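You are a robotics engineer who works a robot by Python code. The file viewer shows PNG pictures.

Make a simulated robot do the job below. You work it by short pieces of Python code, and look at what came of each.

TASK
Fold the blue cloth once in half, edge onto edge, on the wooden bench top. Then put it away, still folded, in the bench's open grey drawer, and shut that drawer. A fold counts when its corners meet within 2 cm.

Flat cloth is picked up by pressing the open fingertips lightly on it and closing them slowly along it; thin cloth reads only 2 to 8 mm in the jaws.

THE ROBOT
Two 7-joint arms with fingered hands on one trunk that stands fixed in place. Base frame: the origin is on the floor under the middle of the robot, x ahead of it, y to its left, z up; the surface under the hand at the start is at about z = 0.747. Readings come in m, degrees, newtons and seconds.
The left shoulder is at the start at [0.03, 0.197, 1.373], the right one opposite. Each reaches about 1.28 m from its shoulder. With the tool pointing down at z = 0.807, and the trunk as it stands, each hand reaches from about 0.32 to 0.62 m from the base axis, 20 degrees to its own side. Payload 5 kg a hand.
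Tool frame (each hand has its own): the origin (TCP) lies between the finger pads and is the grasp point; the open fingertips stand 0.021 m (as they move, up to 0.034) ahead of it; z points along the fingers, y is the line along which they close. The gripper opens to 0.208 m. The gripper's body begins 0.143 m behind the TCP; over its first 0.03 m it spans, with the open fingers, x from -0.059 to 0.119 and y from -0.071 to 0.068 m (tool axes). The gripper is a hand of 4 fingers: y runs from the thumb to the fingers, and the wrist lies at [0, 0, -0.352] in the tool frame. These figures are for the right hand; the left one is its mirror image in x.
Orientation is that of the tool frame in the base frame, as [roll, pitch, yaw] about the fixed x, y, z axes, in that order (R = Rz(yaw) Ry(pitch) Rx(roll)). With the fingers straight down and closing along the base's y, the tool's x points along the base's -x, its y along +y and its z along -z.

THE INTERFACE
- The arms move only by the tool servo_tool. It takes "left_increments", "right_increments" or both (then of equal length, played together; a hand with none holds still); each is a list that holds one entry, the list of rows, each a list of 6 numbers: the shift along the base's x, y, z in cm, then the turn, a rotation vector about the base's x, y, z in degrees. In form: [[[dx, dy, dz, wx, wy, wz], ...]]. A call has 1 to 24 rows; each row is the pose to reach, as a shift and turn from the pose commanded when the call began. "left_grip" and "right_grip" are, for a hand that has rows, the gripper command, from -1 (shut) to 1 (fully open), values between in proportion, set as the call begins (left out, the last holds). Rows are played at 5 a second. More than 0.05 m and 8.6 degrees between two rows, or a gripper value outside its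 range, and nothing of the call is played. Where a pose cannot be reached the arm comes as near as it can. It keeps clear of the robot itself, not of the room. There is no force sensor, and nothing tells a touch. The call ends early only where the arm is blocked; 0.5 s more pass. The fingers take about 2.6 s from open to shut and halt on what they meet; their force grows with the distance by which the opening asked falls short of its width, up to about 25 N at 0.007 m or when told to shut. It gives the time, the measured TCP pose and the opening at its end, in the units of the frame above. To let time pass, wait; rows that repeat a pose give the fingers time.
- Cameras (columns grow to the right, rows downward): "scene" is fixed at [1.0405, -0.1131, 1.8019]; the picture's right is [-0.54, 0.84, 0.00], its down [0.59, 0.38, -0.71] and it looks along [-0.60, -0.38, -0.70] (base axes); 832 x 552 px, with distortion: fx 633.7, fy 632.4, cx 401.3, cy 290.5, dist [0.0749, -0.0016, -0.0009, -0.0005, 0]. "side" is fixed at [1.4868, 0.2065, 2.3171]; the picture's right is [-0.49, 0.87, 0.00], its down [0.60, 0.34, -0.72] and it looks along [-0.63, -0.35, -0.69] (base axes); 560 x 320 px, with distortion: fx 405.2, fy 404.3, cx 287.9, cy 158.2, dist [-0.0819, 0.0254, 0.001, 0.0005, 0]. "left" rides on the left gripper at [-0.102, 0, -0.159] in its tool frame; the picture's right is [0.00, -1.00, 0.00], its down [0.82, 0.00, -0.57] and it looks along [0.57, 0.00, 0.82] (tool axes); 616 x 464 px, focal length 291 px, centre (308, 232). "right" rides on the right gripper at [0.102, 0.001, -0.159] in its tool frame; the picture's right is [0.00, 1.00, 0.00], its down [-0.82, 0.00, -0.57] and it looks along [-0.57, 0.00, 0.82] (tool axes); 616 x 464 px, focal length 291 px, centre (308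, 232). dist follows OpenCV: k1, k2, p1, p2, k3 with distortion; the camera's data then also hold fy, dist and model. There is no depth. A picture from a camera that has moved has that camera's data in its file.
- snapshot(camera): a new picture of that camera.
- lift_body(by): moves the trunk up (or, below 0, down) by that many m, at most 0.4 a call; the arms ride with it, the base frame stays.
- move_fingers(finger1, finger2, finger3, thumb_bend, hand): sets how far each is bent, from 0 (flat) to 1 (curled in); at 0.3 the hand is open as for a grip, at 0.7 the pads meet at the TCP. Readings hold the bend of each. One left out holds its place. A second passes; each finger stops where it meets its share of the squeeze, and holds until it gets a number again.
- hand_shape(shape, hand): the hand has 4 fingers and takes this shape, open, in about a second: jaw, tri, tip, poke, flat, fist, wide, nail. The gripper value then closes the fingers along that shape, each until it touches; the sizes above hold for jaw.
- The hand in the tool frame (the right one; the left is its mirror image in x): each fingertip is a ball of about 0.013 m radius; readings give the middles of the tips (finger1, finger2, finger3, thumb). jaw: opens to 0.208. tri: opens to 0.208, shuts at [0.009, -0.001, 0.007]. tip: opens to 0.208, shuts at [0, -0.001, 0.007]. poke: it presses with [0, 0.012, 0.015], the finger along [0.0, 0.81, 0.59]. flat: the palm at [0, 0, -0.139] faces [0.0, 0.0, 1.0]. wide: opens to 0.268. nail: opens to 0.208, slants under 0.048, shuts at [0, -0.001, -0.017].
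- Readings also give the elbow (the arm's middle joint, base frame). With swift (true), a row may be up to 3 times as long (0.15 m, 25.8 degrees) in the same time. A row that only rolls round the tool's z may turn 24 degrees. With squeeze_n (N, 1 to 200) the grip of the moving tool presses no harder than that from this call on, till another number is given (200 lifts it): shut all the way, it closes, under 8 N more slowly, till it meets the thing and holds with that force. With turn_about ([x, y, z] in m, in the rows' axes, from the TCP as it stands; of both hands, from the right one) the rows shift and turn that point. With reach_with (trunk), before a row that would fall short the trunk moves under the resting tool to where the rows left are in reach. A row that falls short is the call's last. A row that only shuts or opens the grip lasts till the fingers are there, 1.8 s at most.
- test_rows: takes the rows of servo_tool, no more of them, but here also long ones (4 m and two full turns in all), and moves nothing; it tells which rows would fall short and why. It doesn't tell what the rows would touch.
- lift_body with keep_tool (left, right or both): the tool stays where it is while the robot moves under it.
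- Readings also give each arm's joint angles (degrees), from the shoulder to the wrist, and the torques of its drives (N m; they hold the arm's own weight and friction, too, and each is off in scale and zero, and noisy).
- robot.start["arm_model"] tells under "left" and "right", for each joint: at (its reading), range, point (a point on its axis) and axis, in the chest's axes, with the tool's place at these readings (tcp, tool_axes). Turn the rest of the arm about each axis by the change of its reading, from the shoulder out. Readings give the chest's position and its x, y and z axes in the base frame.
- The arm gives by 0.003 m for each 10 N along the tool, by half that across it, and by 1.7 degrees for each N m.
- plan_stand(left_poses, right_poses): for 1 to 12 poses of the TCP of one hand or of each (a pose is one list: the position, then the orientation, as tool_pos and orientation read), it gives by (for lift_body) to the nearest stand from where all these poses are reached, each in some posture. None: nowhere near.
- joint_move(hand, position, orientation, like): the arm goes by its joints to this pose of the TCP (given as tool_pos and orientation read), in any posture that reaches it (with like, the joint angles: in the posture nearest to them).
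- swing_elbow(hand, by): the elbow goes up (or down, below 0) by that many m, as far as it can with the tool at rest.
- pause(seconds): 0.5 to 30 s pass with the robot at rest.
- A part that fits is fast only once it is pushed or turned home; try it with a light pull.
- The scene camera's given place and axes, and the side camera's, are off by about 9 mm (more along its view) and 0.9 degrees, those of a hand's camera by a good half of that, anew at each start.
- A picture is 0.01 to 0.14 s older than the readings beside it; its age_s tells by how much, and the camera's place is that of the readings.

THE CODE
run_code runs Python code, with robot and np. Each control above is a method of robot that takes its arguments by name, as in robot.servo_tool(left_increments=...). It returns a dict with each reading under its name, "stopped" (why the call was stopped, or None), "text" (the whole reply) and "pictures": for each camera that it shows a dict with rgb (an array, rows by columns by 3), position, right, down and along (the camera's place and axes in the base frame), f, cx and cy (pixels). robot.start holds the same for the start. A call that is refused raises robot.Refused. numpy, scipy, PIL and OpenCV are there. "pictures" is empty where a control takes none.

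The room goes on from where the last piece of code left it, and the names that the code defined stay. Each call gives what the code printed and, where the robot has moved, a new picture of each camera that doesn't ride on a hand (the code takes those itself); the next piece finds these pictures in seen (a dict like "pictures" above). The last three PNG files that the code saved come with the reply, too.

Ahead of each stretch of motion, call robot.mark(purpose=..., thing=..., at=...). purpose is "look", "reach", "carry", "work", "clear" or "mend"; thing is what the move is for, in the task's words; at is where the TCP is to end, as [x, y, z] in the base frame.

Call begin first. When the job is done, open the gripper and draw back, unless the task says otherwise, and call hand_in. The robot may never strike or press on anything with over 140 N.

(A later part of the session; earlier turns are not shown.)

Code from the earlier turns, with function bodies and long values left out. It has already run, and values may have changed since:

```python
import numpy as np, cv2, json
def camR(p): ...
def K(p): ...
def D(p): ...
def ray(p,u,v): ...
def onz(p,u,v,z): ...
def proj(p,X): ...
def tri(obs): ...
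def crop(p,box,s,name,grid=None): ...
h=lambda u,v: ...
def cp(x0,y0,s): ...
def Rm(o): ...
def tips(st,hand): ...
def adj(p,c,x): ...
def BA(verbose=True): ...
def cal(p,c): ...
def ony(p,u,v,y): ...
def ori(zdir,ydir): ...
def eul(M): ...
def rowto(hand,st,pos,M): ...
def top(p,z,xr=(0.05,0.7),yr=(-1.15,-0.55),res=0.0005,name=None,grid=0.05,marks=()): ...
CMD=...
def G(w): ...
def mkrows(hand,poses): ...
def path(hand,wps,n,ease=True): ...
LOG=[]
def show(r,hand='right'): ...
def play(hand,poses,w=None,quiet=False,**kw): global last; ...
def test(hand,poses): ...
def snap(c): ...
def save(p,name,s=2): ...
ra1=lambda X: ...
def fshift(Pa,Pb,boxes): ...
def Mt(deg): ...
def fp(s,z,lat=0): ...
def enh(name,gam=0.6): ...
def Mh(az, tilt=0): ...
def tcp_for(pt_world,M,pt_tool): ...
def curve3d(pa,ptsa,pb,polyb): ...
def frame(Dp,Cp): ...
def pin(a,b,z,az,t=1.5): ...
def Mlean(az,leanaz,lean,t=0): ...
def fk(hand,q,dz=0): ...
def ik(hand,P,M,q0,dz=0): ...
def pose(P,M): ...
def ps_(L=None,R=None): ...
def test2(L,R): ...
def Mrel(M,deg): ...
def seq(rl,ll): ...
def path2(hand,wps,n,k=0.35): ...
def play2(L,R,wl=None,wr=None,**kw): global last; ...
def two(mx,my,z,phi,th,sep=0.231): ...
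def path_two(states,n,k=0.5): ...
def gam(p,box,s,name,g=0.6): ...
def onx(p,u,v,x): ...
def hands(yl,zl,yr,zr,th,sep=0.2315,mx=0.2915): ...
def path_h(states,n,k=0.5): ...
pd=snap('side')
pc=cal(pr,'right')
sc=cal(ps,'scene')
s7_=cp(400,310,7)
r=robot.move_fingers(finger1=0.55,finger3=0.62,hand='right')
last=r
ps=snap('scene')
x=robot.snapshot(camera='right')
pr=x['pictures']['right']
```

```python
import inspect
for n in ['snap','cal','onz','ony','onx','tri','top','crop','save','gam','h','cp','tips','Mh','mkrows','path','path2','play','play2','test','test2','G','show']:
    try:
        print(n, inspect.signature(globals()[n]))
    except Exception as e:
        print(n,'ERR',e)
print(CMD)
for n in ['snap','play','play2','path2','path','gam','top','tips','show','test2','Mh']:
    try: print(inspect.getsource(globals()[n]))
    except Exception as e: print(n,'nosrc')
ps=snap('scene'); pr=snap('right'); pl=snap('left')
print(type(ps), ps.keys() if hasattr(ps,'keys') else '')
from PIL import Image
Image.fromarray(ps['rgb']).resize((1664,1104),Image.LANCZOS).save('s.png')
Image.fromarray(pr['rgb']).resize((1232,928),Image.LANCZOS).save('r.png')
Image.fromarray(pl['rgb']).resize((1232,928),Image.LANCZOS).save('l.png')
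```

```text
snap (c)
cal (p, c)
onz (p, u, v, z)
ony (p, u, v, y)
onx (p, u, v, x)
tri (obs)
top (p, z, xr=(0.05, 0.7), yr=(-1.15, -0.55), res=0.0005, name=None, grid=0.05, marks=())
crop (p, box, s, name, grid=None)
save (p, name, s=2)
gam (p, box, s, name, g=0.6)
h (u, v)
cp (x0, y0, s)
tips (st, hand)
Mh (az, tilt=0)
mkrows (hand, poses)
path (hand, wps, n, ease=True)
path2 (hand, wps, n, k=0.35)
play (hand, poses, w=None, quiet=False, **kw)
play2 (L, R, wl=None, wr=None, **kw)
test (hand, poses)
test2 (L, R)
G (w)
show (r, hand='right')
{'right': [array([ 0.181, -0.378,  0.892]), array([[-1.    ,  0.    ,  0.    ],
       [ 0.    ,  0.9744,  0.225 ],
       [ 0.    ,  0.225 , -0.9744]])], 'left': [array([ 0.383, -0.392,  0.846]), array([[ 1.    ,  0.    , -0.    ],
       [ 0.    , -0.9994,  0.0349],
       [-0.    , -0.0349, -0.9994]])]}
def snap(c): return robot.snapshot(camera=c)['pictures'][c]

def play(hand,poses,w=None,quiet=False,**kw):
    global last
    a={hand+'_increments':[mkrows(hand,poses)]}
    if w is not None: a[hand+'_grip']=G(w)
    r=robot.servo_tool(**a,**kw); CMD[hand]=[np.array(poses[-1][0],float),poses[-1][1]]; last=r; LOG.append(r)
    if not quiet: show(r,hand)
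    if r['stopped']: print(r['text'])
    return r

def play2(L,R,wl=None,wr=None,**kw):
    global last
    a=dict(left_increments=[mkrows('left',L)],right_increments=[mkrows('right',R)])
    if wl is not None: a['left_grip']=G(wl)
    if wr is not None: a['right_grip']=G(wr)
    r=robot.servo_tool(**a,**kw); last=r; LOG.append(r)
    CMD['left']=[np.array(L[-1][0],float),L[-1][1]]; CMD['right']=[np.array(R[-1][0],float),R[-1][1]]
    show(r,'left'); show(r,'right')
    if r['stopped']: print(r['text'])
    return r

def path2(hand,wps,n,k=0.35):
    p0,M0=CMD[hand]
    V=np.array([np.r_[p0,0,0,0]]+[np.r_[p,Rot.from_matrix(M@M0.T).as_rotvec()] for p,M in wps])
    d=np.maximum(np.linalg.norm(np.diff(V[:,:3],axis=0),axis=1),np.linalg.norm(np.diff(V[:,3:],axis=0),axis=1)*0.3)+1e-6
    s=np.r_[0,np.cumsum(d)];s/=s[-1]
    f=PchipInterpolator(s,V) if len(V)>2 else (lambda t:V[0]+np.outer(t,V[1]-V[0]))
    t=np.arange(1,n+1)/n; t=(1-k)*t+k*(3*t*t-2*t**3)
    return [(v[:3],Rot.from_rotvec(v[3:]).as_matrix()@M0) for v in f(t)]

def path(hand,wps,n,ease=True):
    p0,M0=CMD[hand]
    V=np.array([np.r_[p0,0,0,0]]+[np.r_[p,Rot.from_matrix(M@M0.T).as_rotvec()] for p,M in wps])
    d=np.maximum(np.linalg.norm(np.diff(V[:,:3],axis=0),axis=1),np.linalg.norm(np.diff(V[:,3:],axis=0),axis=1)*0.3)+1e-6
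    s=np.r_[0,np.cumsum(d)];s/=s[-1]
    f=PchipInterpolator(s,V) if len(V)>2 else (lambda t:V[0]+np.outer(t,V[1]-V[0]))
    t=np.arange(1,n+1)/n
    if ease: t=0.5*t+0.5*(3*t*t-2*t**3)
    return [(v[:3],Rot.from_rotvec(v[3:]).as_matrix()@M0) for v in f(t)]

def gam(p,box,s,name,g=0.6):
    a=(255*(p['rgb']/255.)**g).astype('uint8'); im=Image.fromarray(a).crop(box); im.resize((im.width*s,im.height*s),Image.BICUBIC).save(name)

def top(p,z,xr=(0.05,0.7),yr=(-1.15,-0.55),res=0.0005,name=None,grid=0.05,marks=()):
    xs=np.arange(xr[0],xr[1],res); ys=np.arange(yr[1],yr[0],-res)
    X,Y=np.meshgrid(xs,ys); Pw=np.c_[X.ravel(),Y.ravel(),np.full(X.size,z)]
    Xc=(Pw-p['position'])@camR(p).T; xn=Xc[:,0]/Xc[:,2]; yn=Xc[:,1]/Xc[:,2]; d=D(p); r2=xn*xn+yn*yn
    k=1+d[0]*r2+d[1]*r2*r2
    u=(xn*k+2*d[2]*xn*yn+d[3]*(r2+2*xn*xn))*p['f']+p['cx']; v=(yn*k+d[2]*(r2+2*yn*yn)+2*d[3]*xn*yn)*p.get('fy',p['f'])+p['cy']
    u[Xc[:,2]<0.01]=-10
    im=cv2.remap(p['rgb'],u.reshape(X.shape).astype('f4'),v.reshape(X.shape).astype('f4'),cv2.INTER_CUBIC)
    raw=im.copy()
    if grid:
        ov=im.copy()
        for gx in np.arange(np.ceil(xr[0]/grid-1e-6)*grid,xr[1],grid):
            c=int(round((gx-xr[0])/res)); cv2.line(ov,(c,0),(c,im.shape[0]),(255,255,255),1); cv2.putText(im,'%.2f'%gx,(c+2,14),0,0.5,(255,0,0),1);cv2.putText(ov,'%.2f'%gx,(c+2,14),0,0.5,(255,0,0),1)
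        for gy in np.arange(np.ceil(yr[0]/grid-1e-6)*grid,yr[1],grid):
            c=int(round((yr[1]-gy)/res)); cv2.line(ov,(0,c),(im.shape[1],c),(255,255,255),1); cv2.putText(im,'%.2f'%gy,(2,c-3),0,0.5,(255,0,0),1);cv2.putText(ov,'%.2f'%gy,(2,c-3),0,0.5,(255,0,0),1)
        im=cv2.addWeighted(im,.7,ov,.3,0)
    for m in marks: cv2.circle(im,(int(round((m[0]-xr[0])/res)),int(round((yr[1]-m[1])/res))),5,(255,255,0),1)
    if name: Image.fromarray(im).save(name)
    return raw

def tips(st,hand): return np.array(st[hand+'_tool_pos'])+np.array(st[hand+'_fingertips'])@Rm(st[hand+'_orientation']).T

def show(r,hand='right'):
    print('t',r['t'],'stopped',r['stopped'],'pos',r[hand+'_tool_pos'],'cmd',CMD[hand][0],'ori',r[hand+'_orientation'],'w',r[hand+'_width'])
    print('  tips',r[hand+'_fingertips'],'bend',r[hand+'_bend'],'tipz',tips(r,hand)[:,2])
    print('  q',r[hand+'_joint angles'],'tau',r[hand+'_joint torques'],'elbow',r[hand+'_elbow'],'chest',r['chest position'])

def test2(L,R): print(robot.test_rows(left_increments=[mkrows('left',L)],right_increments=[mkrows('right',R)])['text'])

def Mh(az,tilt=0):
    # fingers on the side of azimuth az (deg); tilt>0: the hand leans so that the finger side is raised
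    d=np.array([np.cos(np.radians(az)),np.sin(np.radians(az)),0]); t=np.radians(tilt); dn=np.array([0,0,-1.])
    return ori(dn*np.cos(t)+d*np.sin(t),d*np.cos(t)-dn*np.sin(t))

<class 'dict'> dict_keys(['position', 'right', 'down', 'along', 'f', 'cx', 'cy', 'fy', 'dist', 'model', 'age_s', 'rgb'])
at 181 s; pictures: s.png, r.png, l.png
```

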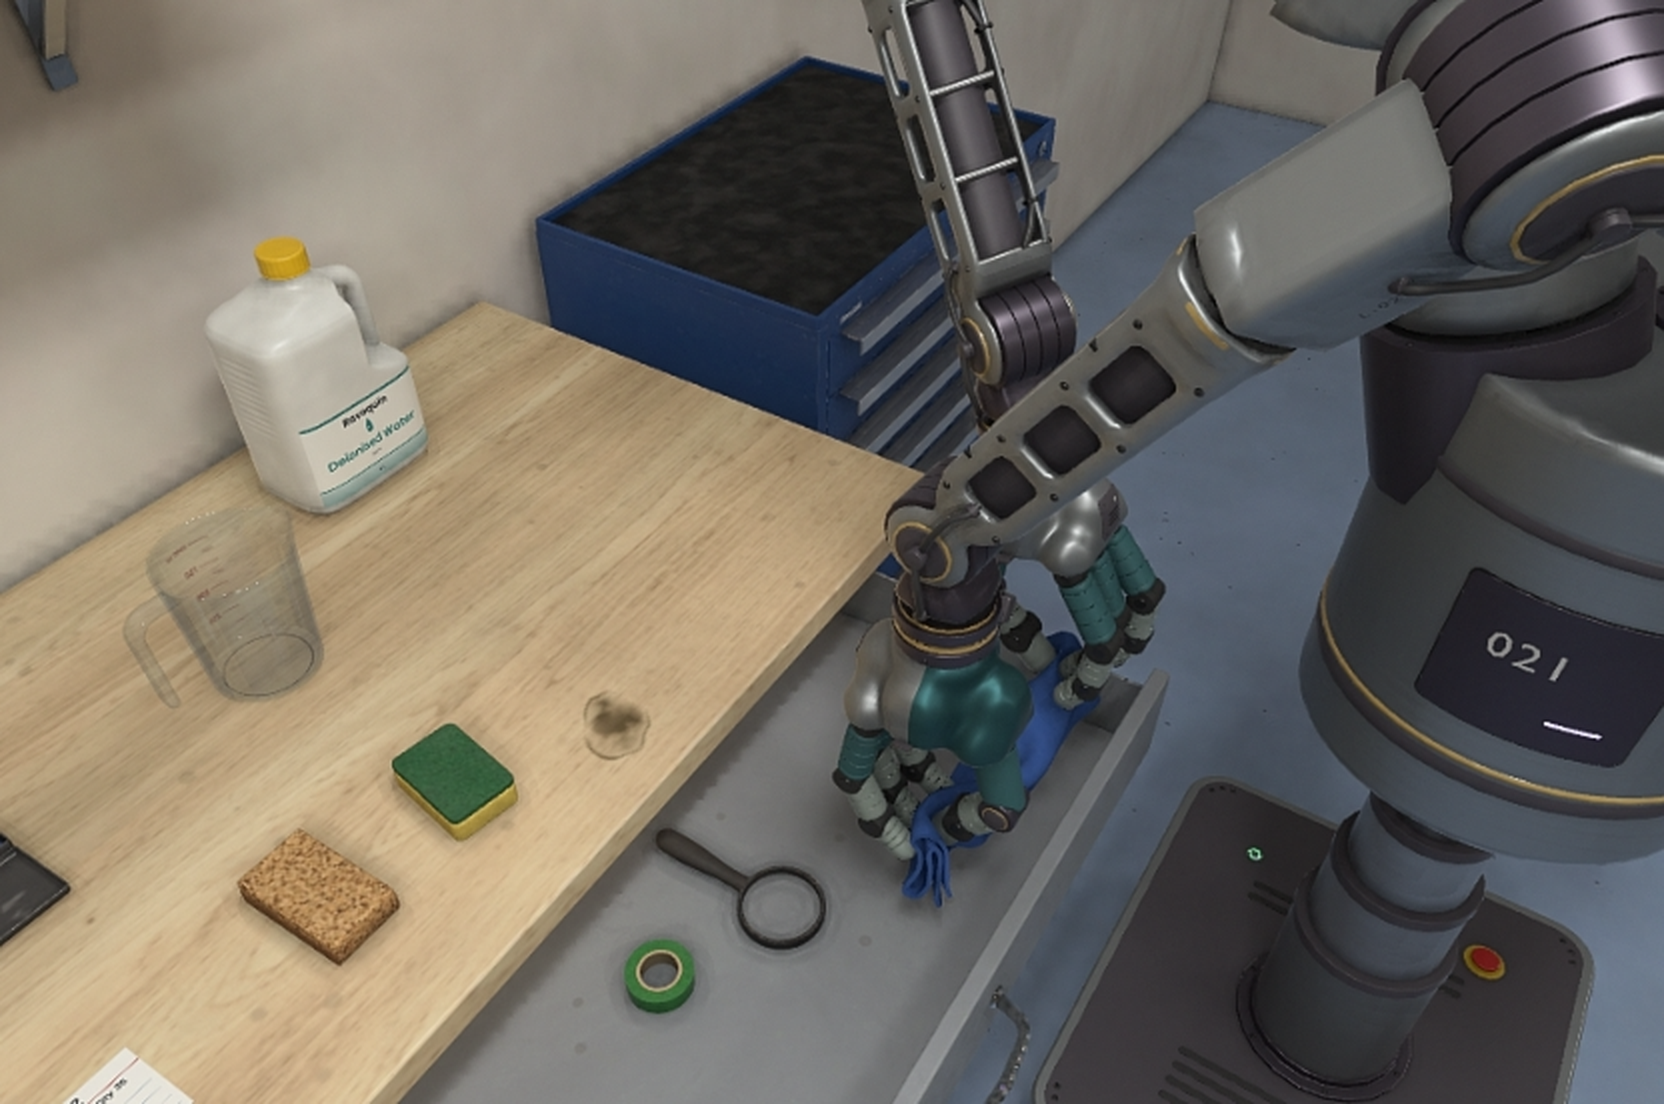

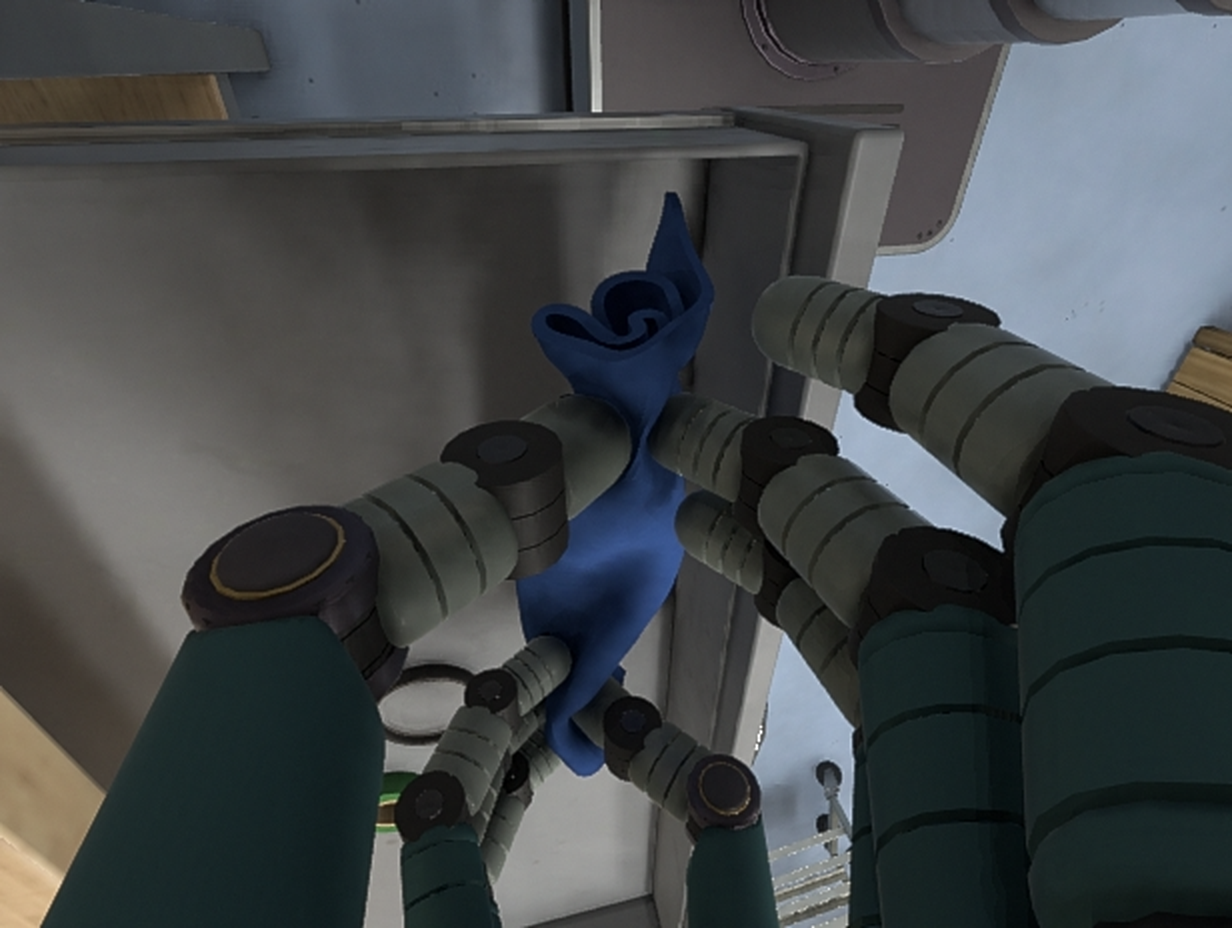

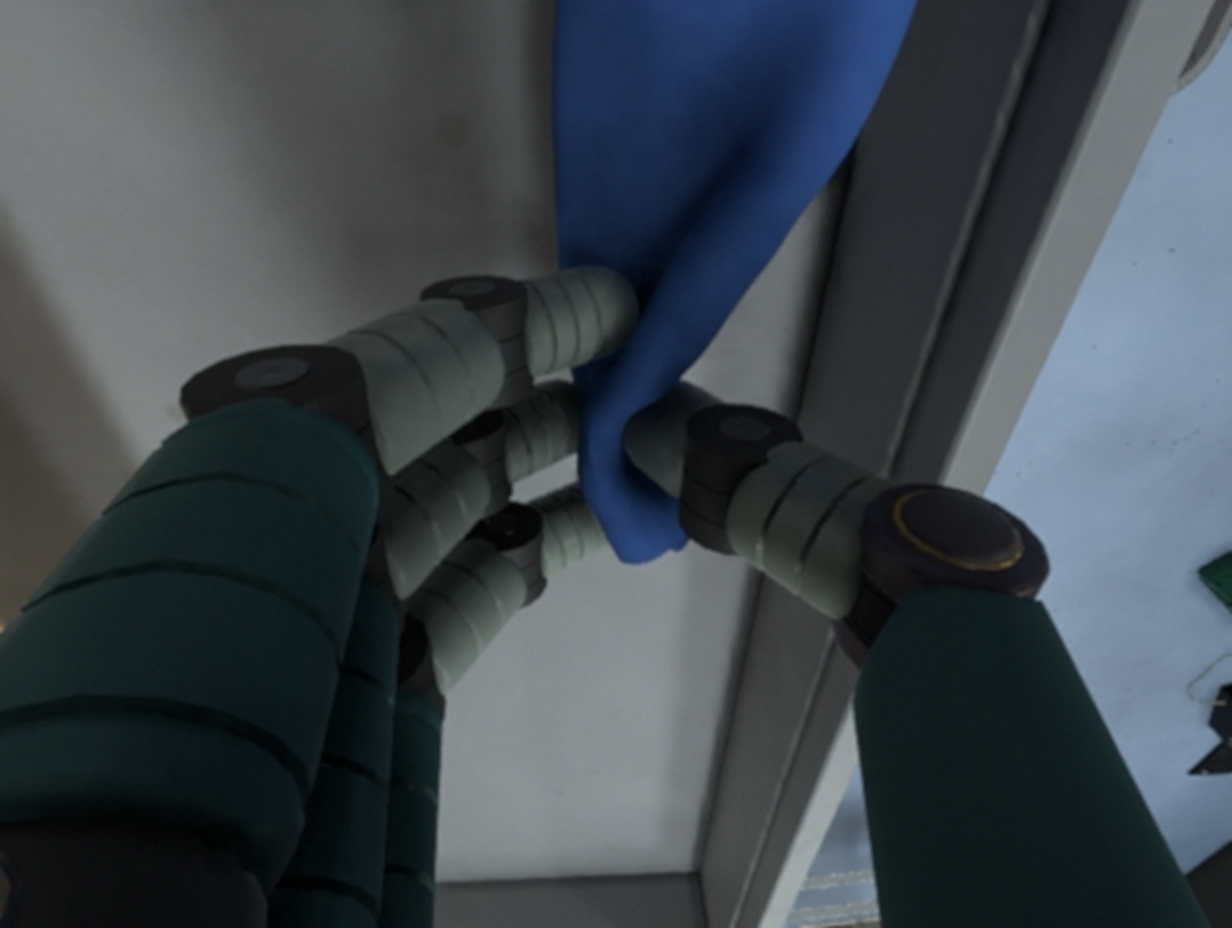

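```python
gam(pr,(240,80,380,240),7,'a.png',0.5)
gam(ps,(420,290,600,470),6,'b.png',0.6)
print(last['text'])
```

```text
t: 178.2
left_tool_pos: [0.3832, -0.3921, 0.8476]
left_orientation: [-177.8, 0.1, 0.0]
left_width: 0.005
left_shape: jaw
left_bend: [0.71, 0.66, 0.71, 0.71]
left_fingertips: [[-0.0371, 0.0098, 0.0057], [-0.0002, 0.0211, 0.0084], [0.0368, 0.0108, 0.0054], [-0.0003, -0.0126, 0.0046]]
left_joint angles: [-44.4, 87.9, 11.1, 84.5, -49.6, 35.2, 4.1]
left_joint torques: [-8.27, -45.59, 7.86, -10.85, -0.37, 0.17, 0.41]
left_elbow: [0.3664, -0.1319, 1.5564]
right_tool_pos: [0.1822, -0.3759, 0.8938]
right_orientation: [166.9, 0.0, -179.8]
right_width: 0.0281
right_shape: fingers
right_bend: [0.71, 0.66, 0.69, 0.71]
right_fingertips: [[0.0367, 0.0117, 0.0058], [-0.0004, 0.0219, 0.0101], [-0.0368, 0.0166, 0.0058], [-0.0001, -0.0102, 0.0035]]
right_joint angles: [87.9, 46.4, 24.1, 143.8, -126.2, 24.2, -34.6]
right_joint torques: [-2.6, -33.34, 7.76, 9.71, 0.42, -0.8, 0.08]
right_elbow: [0.0617, -0.6484, 1.6199]
trunk travel left (down, up): [-0.315, 0.175]
chest position: [0.0029, -0.0059, 1.4613]
chest axes: [[1.0, 0.0, -0.0022], [0.0, 1.0, 0.0037], [0.0022, -0.0037, 1.0]]
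at 181 s; pictures: a.png, b.png
```

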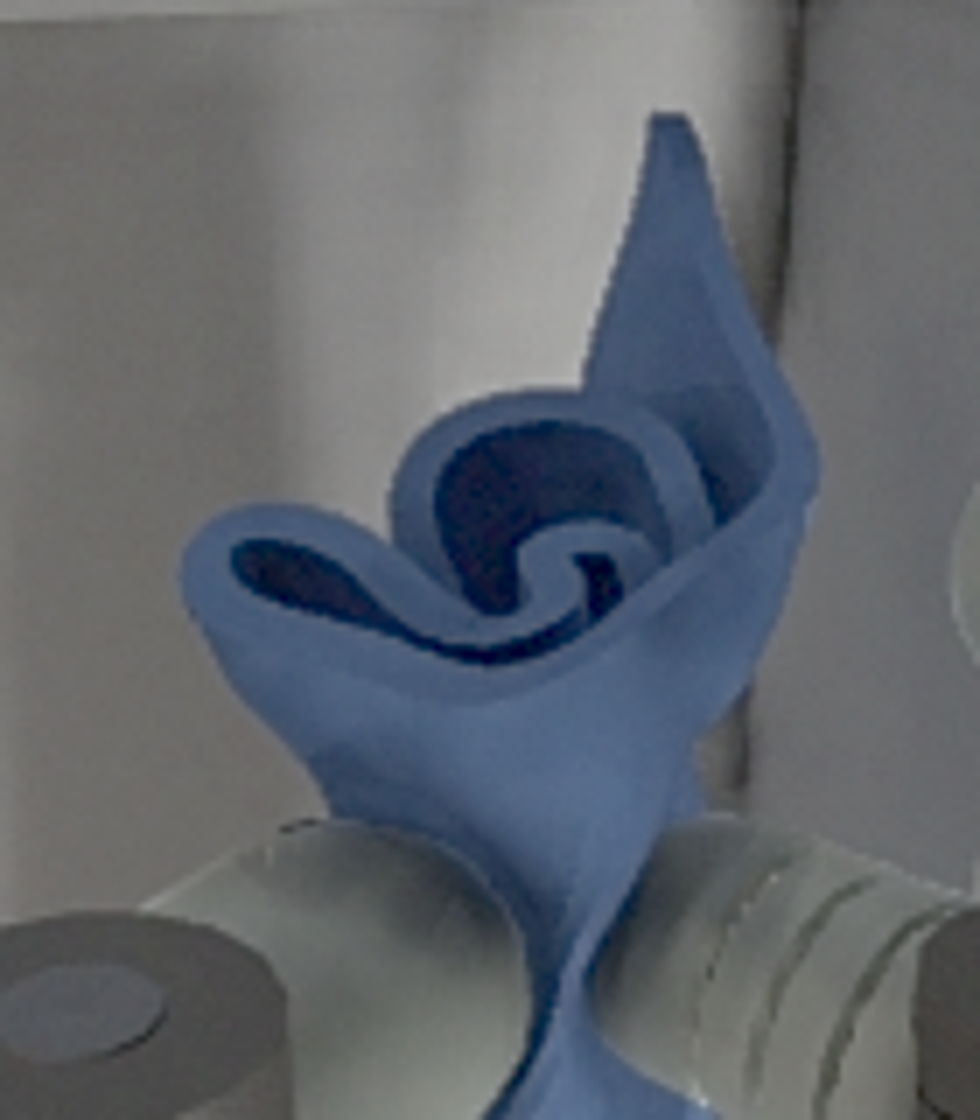

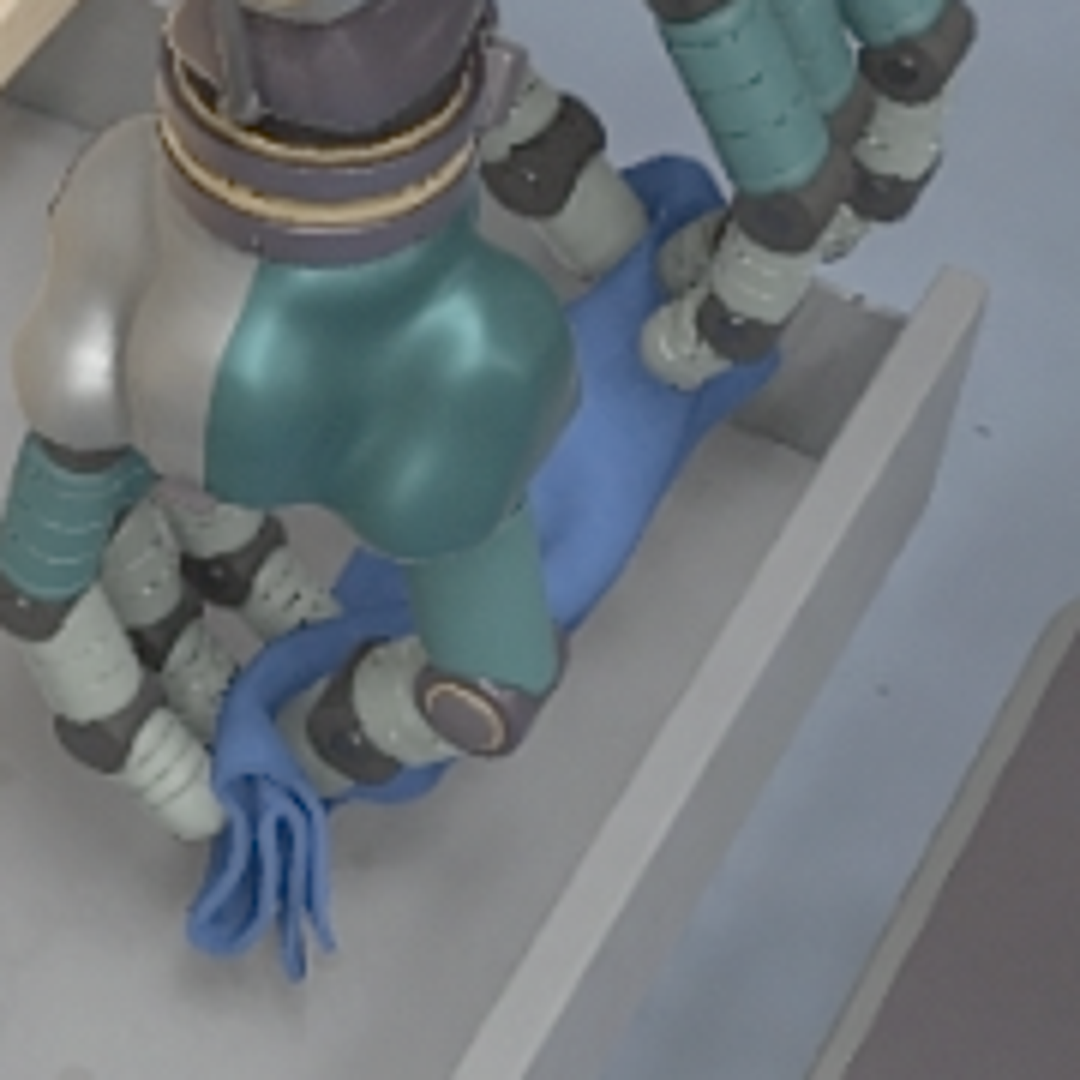

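```python
A=np.array
L=path2('left',[(A([0.378,-0.47,0.965]),Mh(-90,5)),(A([0.370,-0.56,1.003]),Mh(-90,11)),(A([0.366,-0.622,1.005]),Mh(-90,14))],14)
R=path2('right',[(A([0.175,-0.465,0.962]),Mh(90,8)),(A([0.168,-0.556,0.972]),Mh(90,3)),(A([0.163,-0.620,0.966]),Mh(90,0))],14)
print([round(float(np.linalg.norm(l[0]-r[0])),3) for l,r in zip(L,R)])
print([round(float(l[0][0]-r[0][0]),3) for l,r in zip(L,R)])
test2(L,R)
```

```text
[0.207, 0.206, 0.205, 0.205, 0.204, 0.204, 0.204, 0.205, 0.205, 0.205, 0.205, 0.206, 0.206, 0.207]
[0.202, 0.203, 0.203, 0.203, 0.204, 0.204, 0.204, 0.204, 0.203, 0.203, 0.203, 0.203, 0.203, 0.203]
every row is in reach
left fingertips at the last pose, as now bent (base frame): [[0.327, -0.632, 1.002], [0.364, -0.644, 1.002], [0.401, -0.633, 1.003], [0.364, -0.61, 0.999]]
right fingertips at the last pose, as now bent (base frame): [[0.126, -0.566, 0.959], [0.163, -0.595, 0.957], [0.2, -0.584, 0.958], [0.163, -0.627, 0.964]]
at 181 s; pictures: scene, side
```

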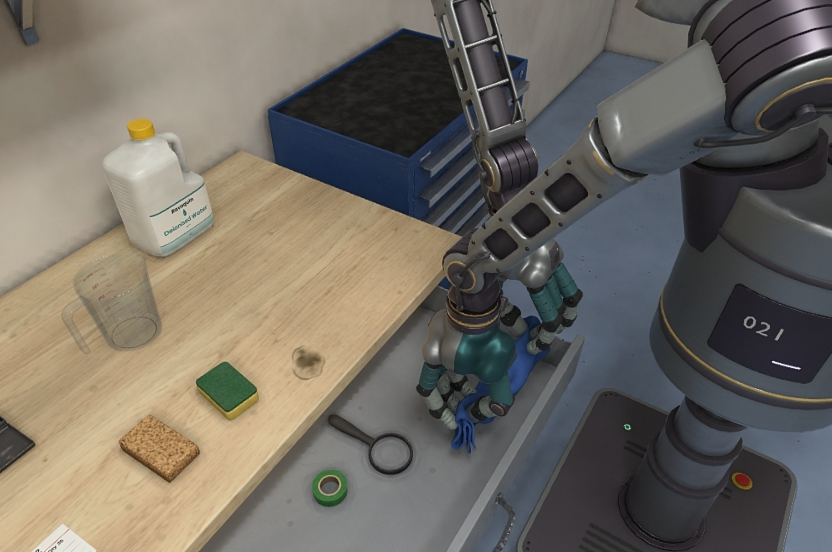

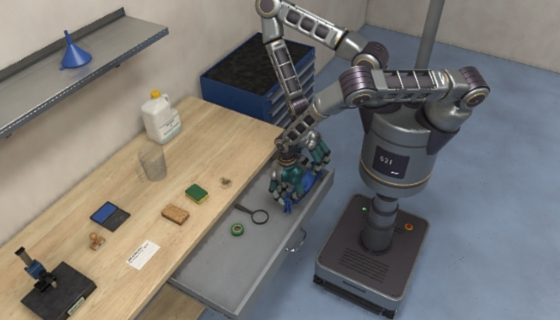

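```python
robot.mark(purpose='mend',thing='blue cloth',at=[0.163,-0.620,0.966])
r=play2(L,R)
ps=snap('scene'); pr=snap('right'); pl=snap('left')
gam(pr,(170,60,450,360),4,'a.png',0.6)
gam(ps,(300,180,520,400),5,'b.png',0.7)
gam(pl,(150,0,480,330),3,'c.png',0.6)
```

```text
t 184.5 stopped None pos [0.3645, -0.6219, 1.0048] cmd [ 0.366 -0.622  1.005] ori [166.3, 0.0, 0.1] w 0.0028
  tips [[-0.0368, 0.0084, 0.0056], [0.0007, 0.0224, 0.0097], [0.0373, 0.0099, 0.0055], [0.0004, -0.0122, 0.0034]] bend [0.71, 0.66, 0.71, 0.71] tipz [1.0013 1.0007 1.0018 0.9986]
  q [-49.1, 85.8, 23.2, 69.0, -45.0, 40.0, 0.6] tau [-6.68, -51.42, 10.86, -16.67, -0.41, -1.32, 0.45] elbow [0.3335, -0.1556, 1.5874] chest [0.0023, -0.0046, 1.4604]
t 184.5 stopped None pos [0.1638, -0.6178, 0.9671] cmd [ 0.163 -0.62   0.966] ori [180.0, 0.0, 179.9] w 0.0565
  tips [[0.0376, 0.0508, 0.0079], [-0.0004, 0.0219, 0.0101], [-0.0372, 0.0327, 0.0094], [-0.0001, -0.0102, 0.0035]] bend [0.55, 0.66, 0.62, 0.72] tipz [0.9592 0.957  0.9577 0.9636]
  q [79.3, 27.1, 6.8, 131.6, -77.6, 8.7, -87.7] tau [0.22, -39.34, 4.07, -2.19, 0.82, 0.7, -0.45] elbow [0.0836, -0.5714, 1.7572] chest [0.0023, -0.0046, 1.4604]
at 185 s; pictures: scene, side, a.png, b.png, c.png
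```

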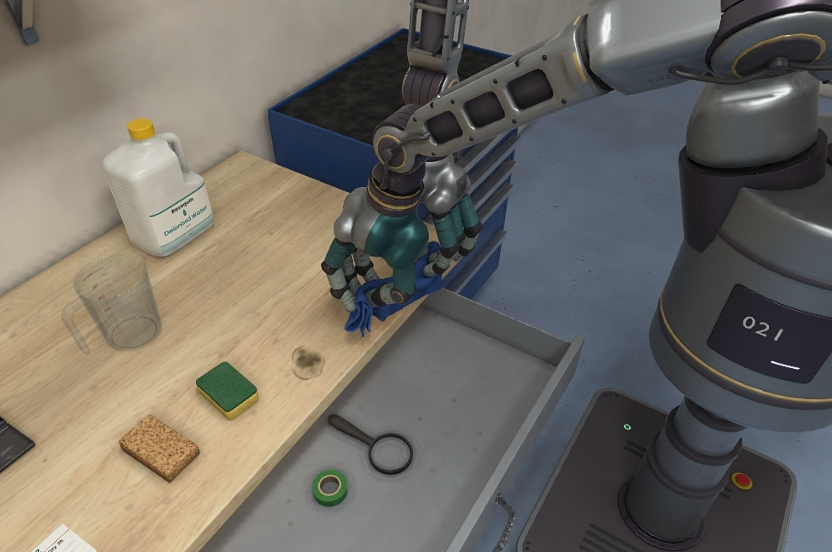

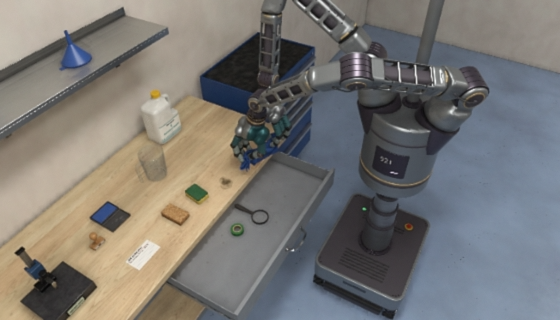

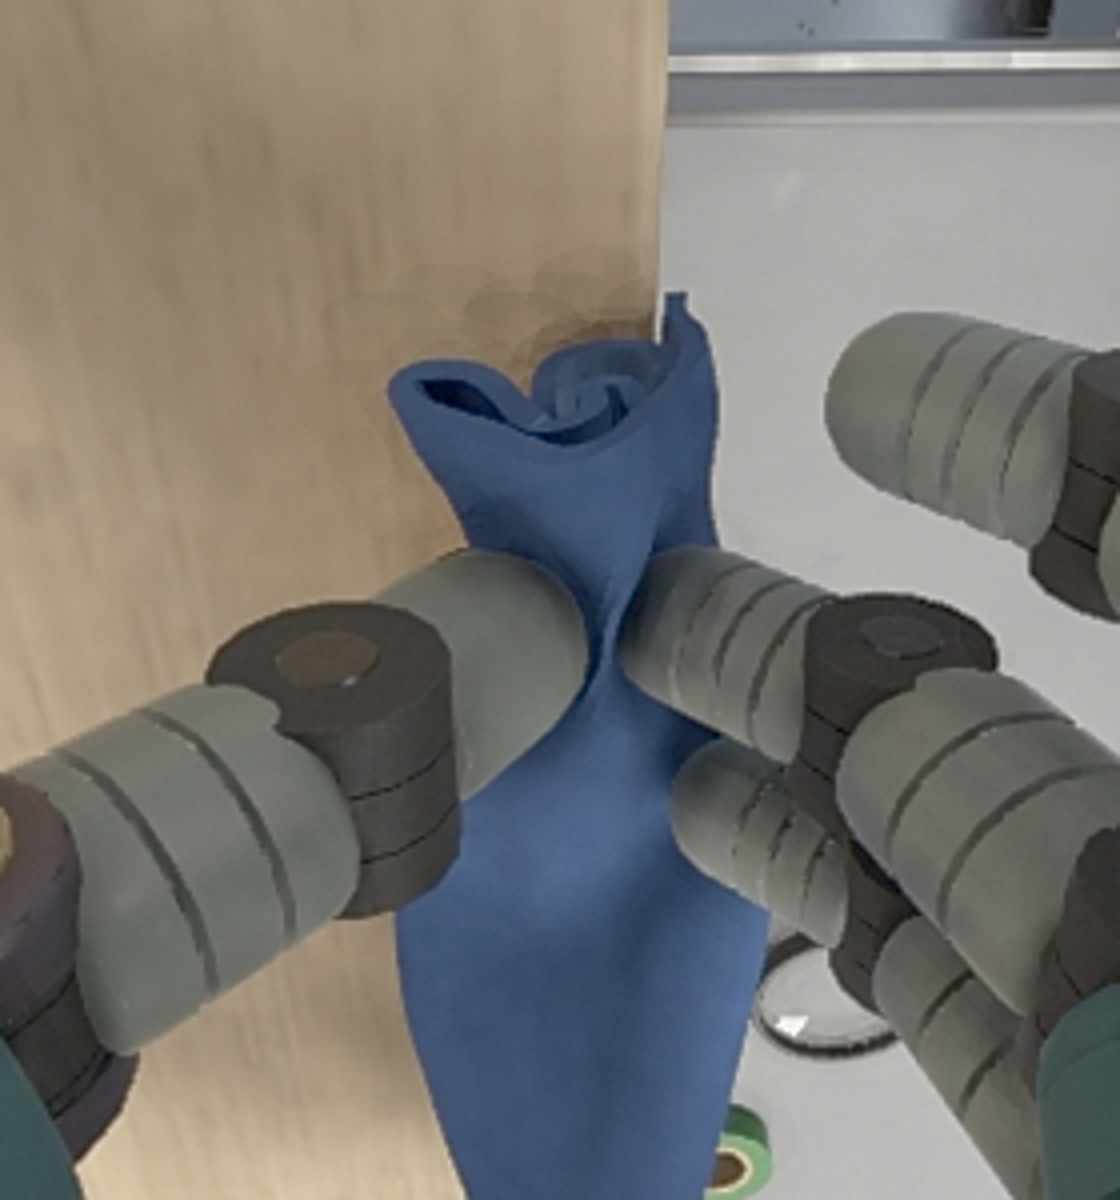

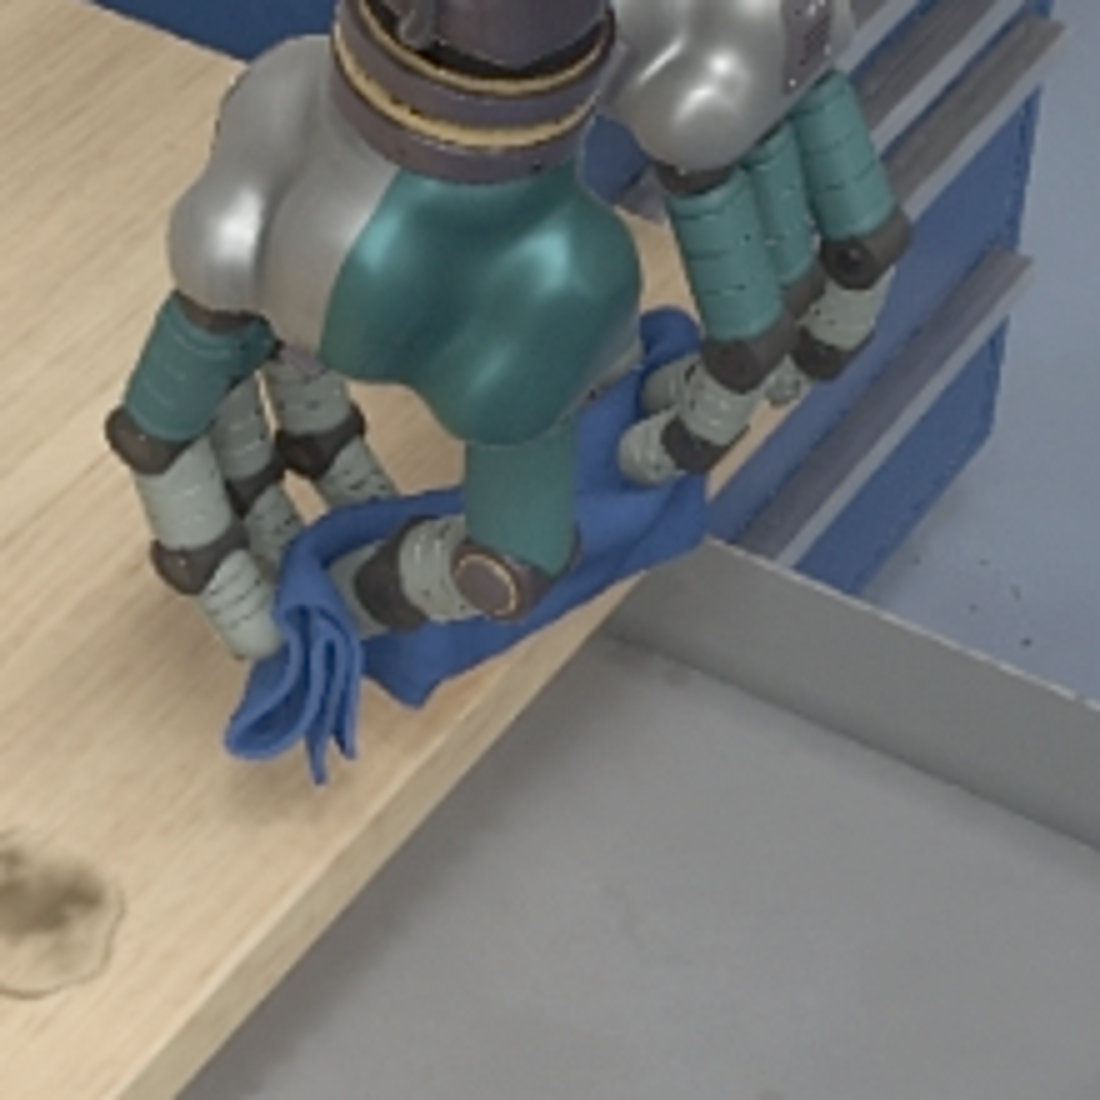

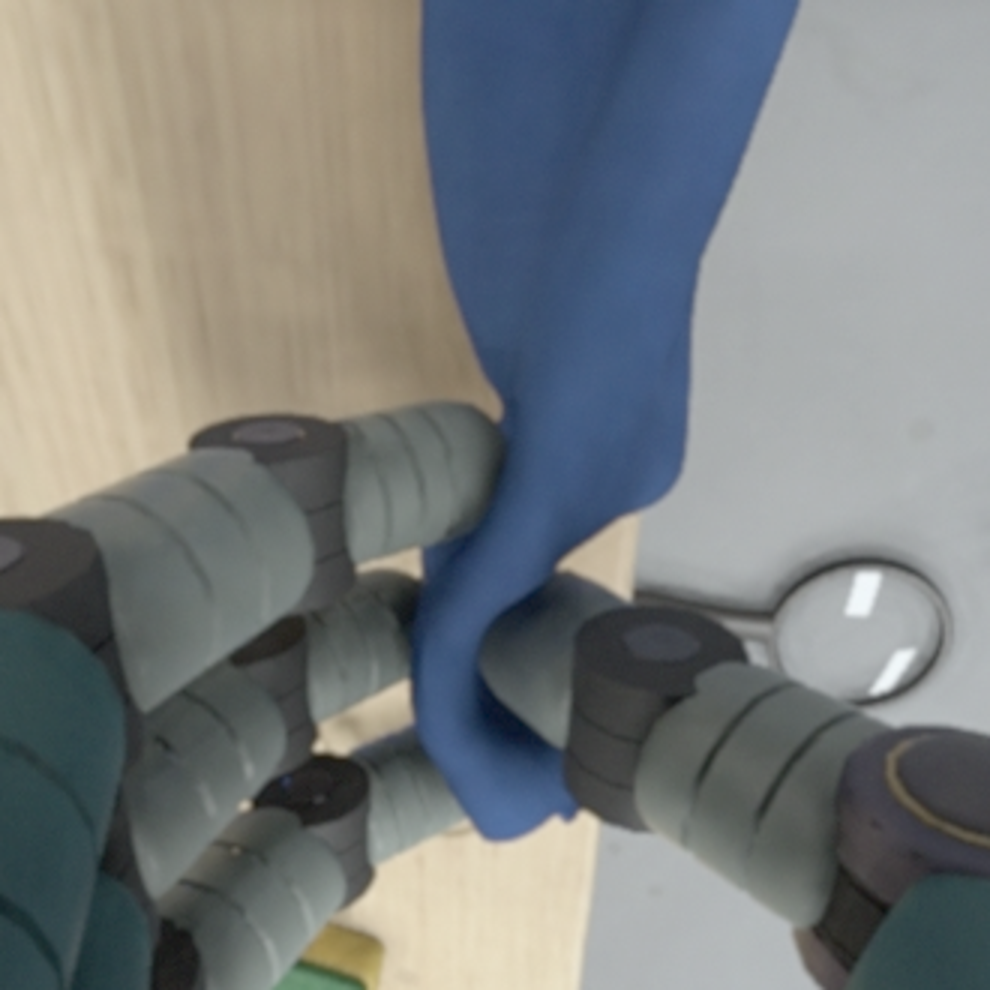

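```python
c=cal(pr,'right'); cs=cal(ps,'scene')
f=cp(170,60,4)
for uv in [(668,50),(660,250)]:
    print('edge',onz(c,*f(*uv),0.905))
for z in (0.94,0.93,0.92):
    print(z,'crease tip',onz(c,*f(390,385),z),'hem',onz(c,*f(468,548),z),'hem2',onz(c,*f(396,920),z),'B',onz(c,*f(678,295),z-0.04))
gam(pr,(250,120,370,210),9,'a.png',0.5)
gam(ps,(400,220,470,310),10,'b.png',0.6)
print(onz(cs,*cp(300,180,5)(700,545),0.89))
```

```text
edge [ 0.0894 -0.5993  0.905 ]
edge [ 0.1203 -0.5993  0.905 ]
0.94 crease tip [ 0.1317 -0.6433  0.94  ] hem [ 0.1604 -0.6325  0.94  ] hem2 [ 0.2501 -0.6525  0.94  ] B [ 0.1296 -0.5952  0.9   ]
0.93 crease tip [ 0.1354 -0.6449  0.93  ] hem [ 0.1657 -0.6335  0.93  ] hem2 [ 0.2604 -0.6546  0.93  ] B [ 0.1324 -0.5943  0.89  ]
0.92 crease tip [ 0.139  -0.6465  0.92  ] hem [ 0.171  -0.6344  0.92  ] hem2 [ 0.2708 -0.6566  0.92  ] B [ 0.1353 -0.5933  0.88  ]
[ 0.17   -0.5775  0.89  ]
at 185 s; pictures: a.png, b.png
```

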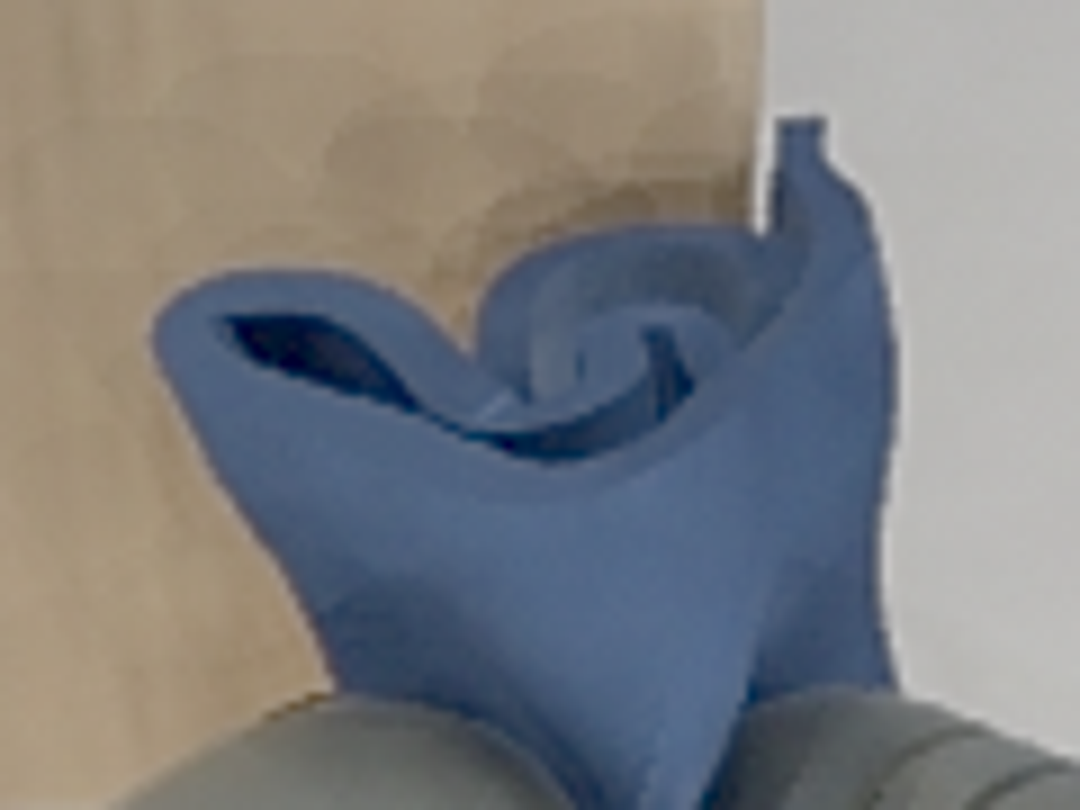

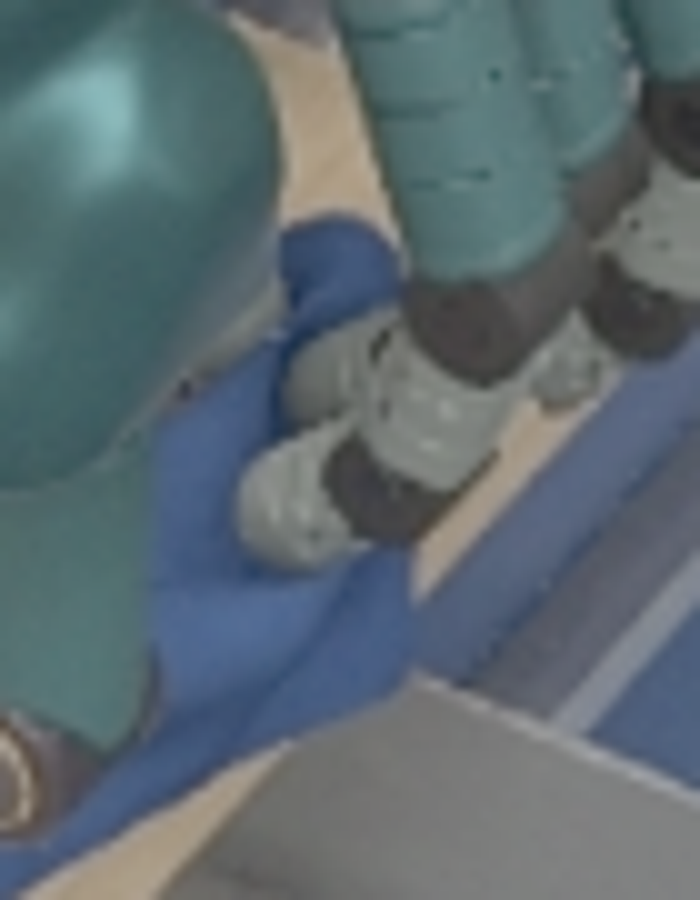

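```python
L=path2('left',[(A([0.366,-0.613,0.997]),Mh(-90,14)),(A([0.365,-0.604,0.982]),Mh(-90,14)),(A([0.365,-0.602,0.974]),Mh(-90,14))],7,k=0.6)
R=path2('right',[(A([0.163,-0.612,0.955]),Mh(90,0)),(A([0.163,-0.603,0.935]),Mh(90,0)),(A([0.163,-0.601,0.9235]),Mh(90,0))],7,k=0.6)
robot.mark(purpose='mend',thing='blue cloth',at=[0.163,-0.601,0.9235])
r=play2(L,R)
ps=snap('scene'); pr=snap('right'); pl=snap('left')
gam(pr,(170,60,450,360),4,'a.png',0.6)
gam(ps,(310,210,510,390),5,'b.png',0.7)
gam(pl,(150,0,480,330),3,'c.png',0.6)
```

```text
t 186.4 stopped None pos [0.3636, -0.601, 0.9754] cmd [ 0.365 -0.602  0.974] ori [166.1, -0.1, 0.1] w 0.0028
  tips [[-0.0368, 0.0084, 0.0056], [0.0007, 0.0224, 0.0097], [0.0373, 0.0099, 0.0055], [0.0004, -0.0122, 0.0034]] bend [0.71, 0.66, 0.71, 0.71] tipz [0.9719 0.9714 0.9725 0.9692]
  q [-48.3, 86.3, 21.3, 72.1, -46.2, 36.1, 1.9] tau [-6.16, -50.58, 11.29, -15.57, -0.3, -1.42, 0.28] elbow [0.3385, -0.153, 1.5786] chest [0.0043, -0.006, 1.4614]
t 186.4 stopped None pos [0.1634, -0.5989, 0.9281] cmd [ 0.163  -0.601   0.9235] ori [-179.5, -0.2, 179.9] w 0.0553
  tips [[0.0376, 0.0508, 0.0079], [0.0002, 0.0233, 0.0097], [-0.0372, 0.0327, 0.0094], [0.0, -0.0092, 0.0026]] bend [0.55, 0.66, 0.62, 0.72] tipz [0.9199 0.9182 0.9183 0.9256]
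  q [82.4, 32.6, 10.6, 132.2, -111.7, 12.1, -54.2] tau [-2.1, -34.49, 4.39, 1.89, 0.15, -0.11, -0.01] elbow [0.0791, -0.5995, 1.7225] chest [0.0043, -0.006, 1.4614]
at 186 s; pictures: scene, side, a.png, b.png, c.png
```

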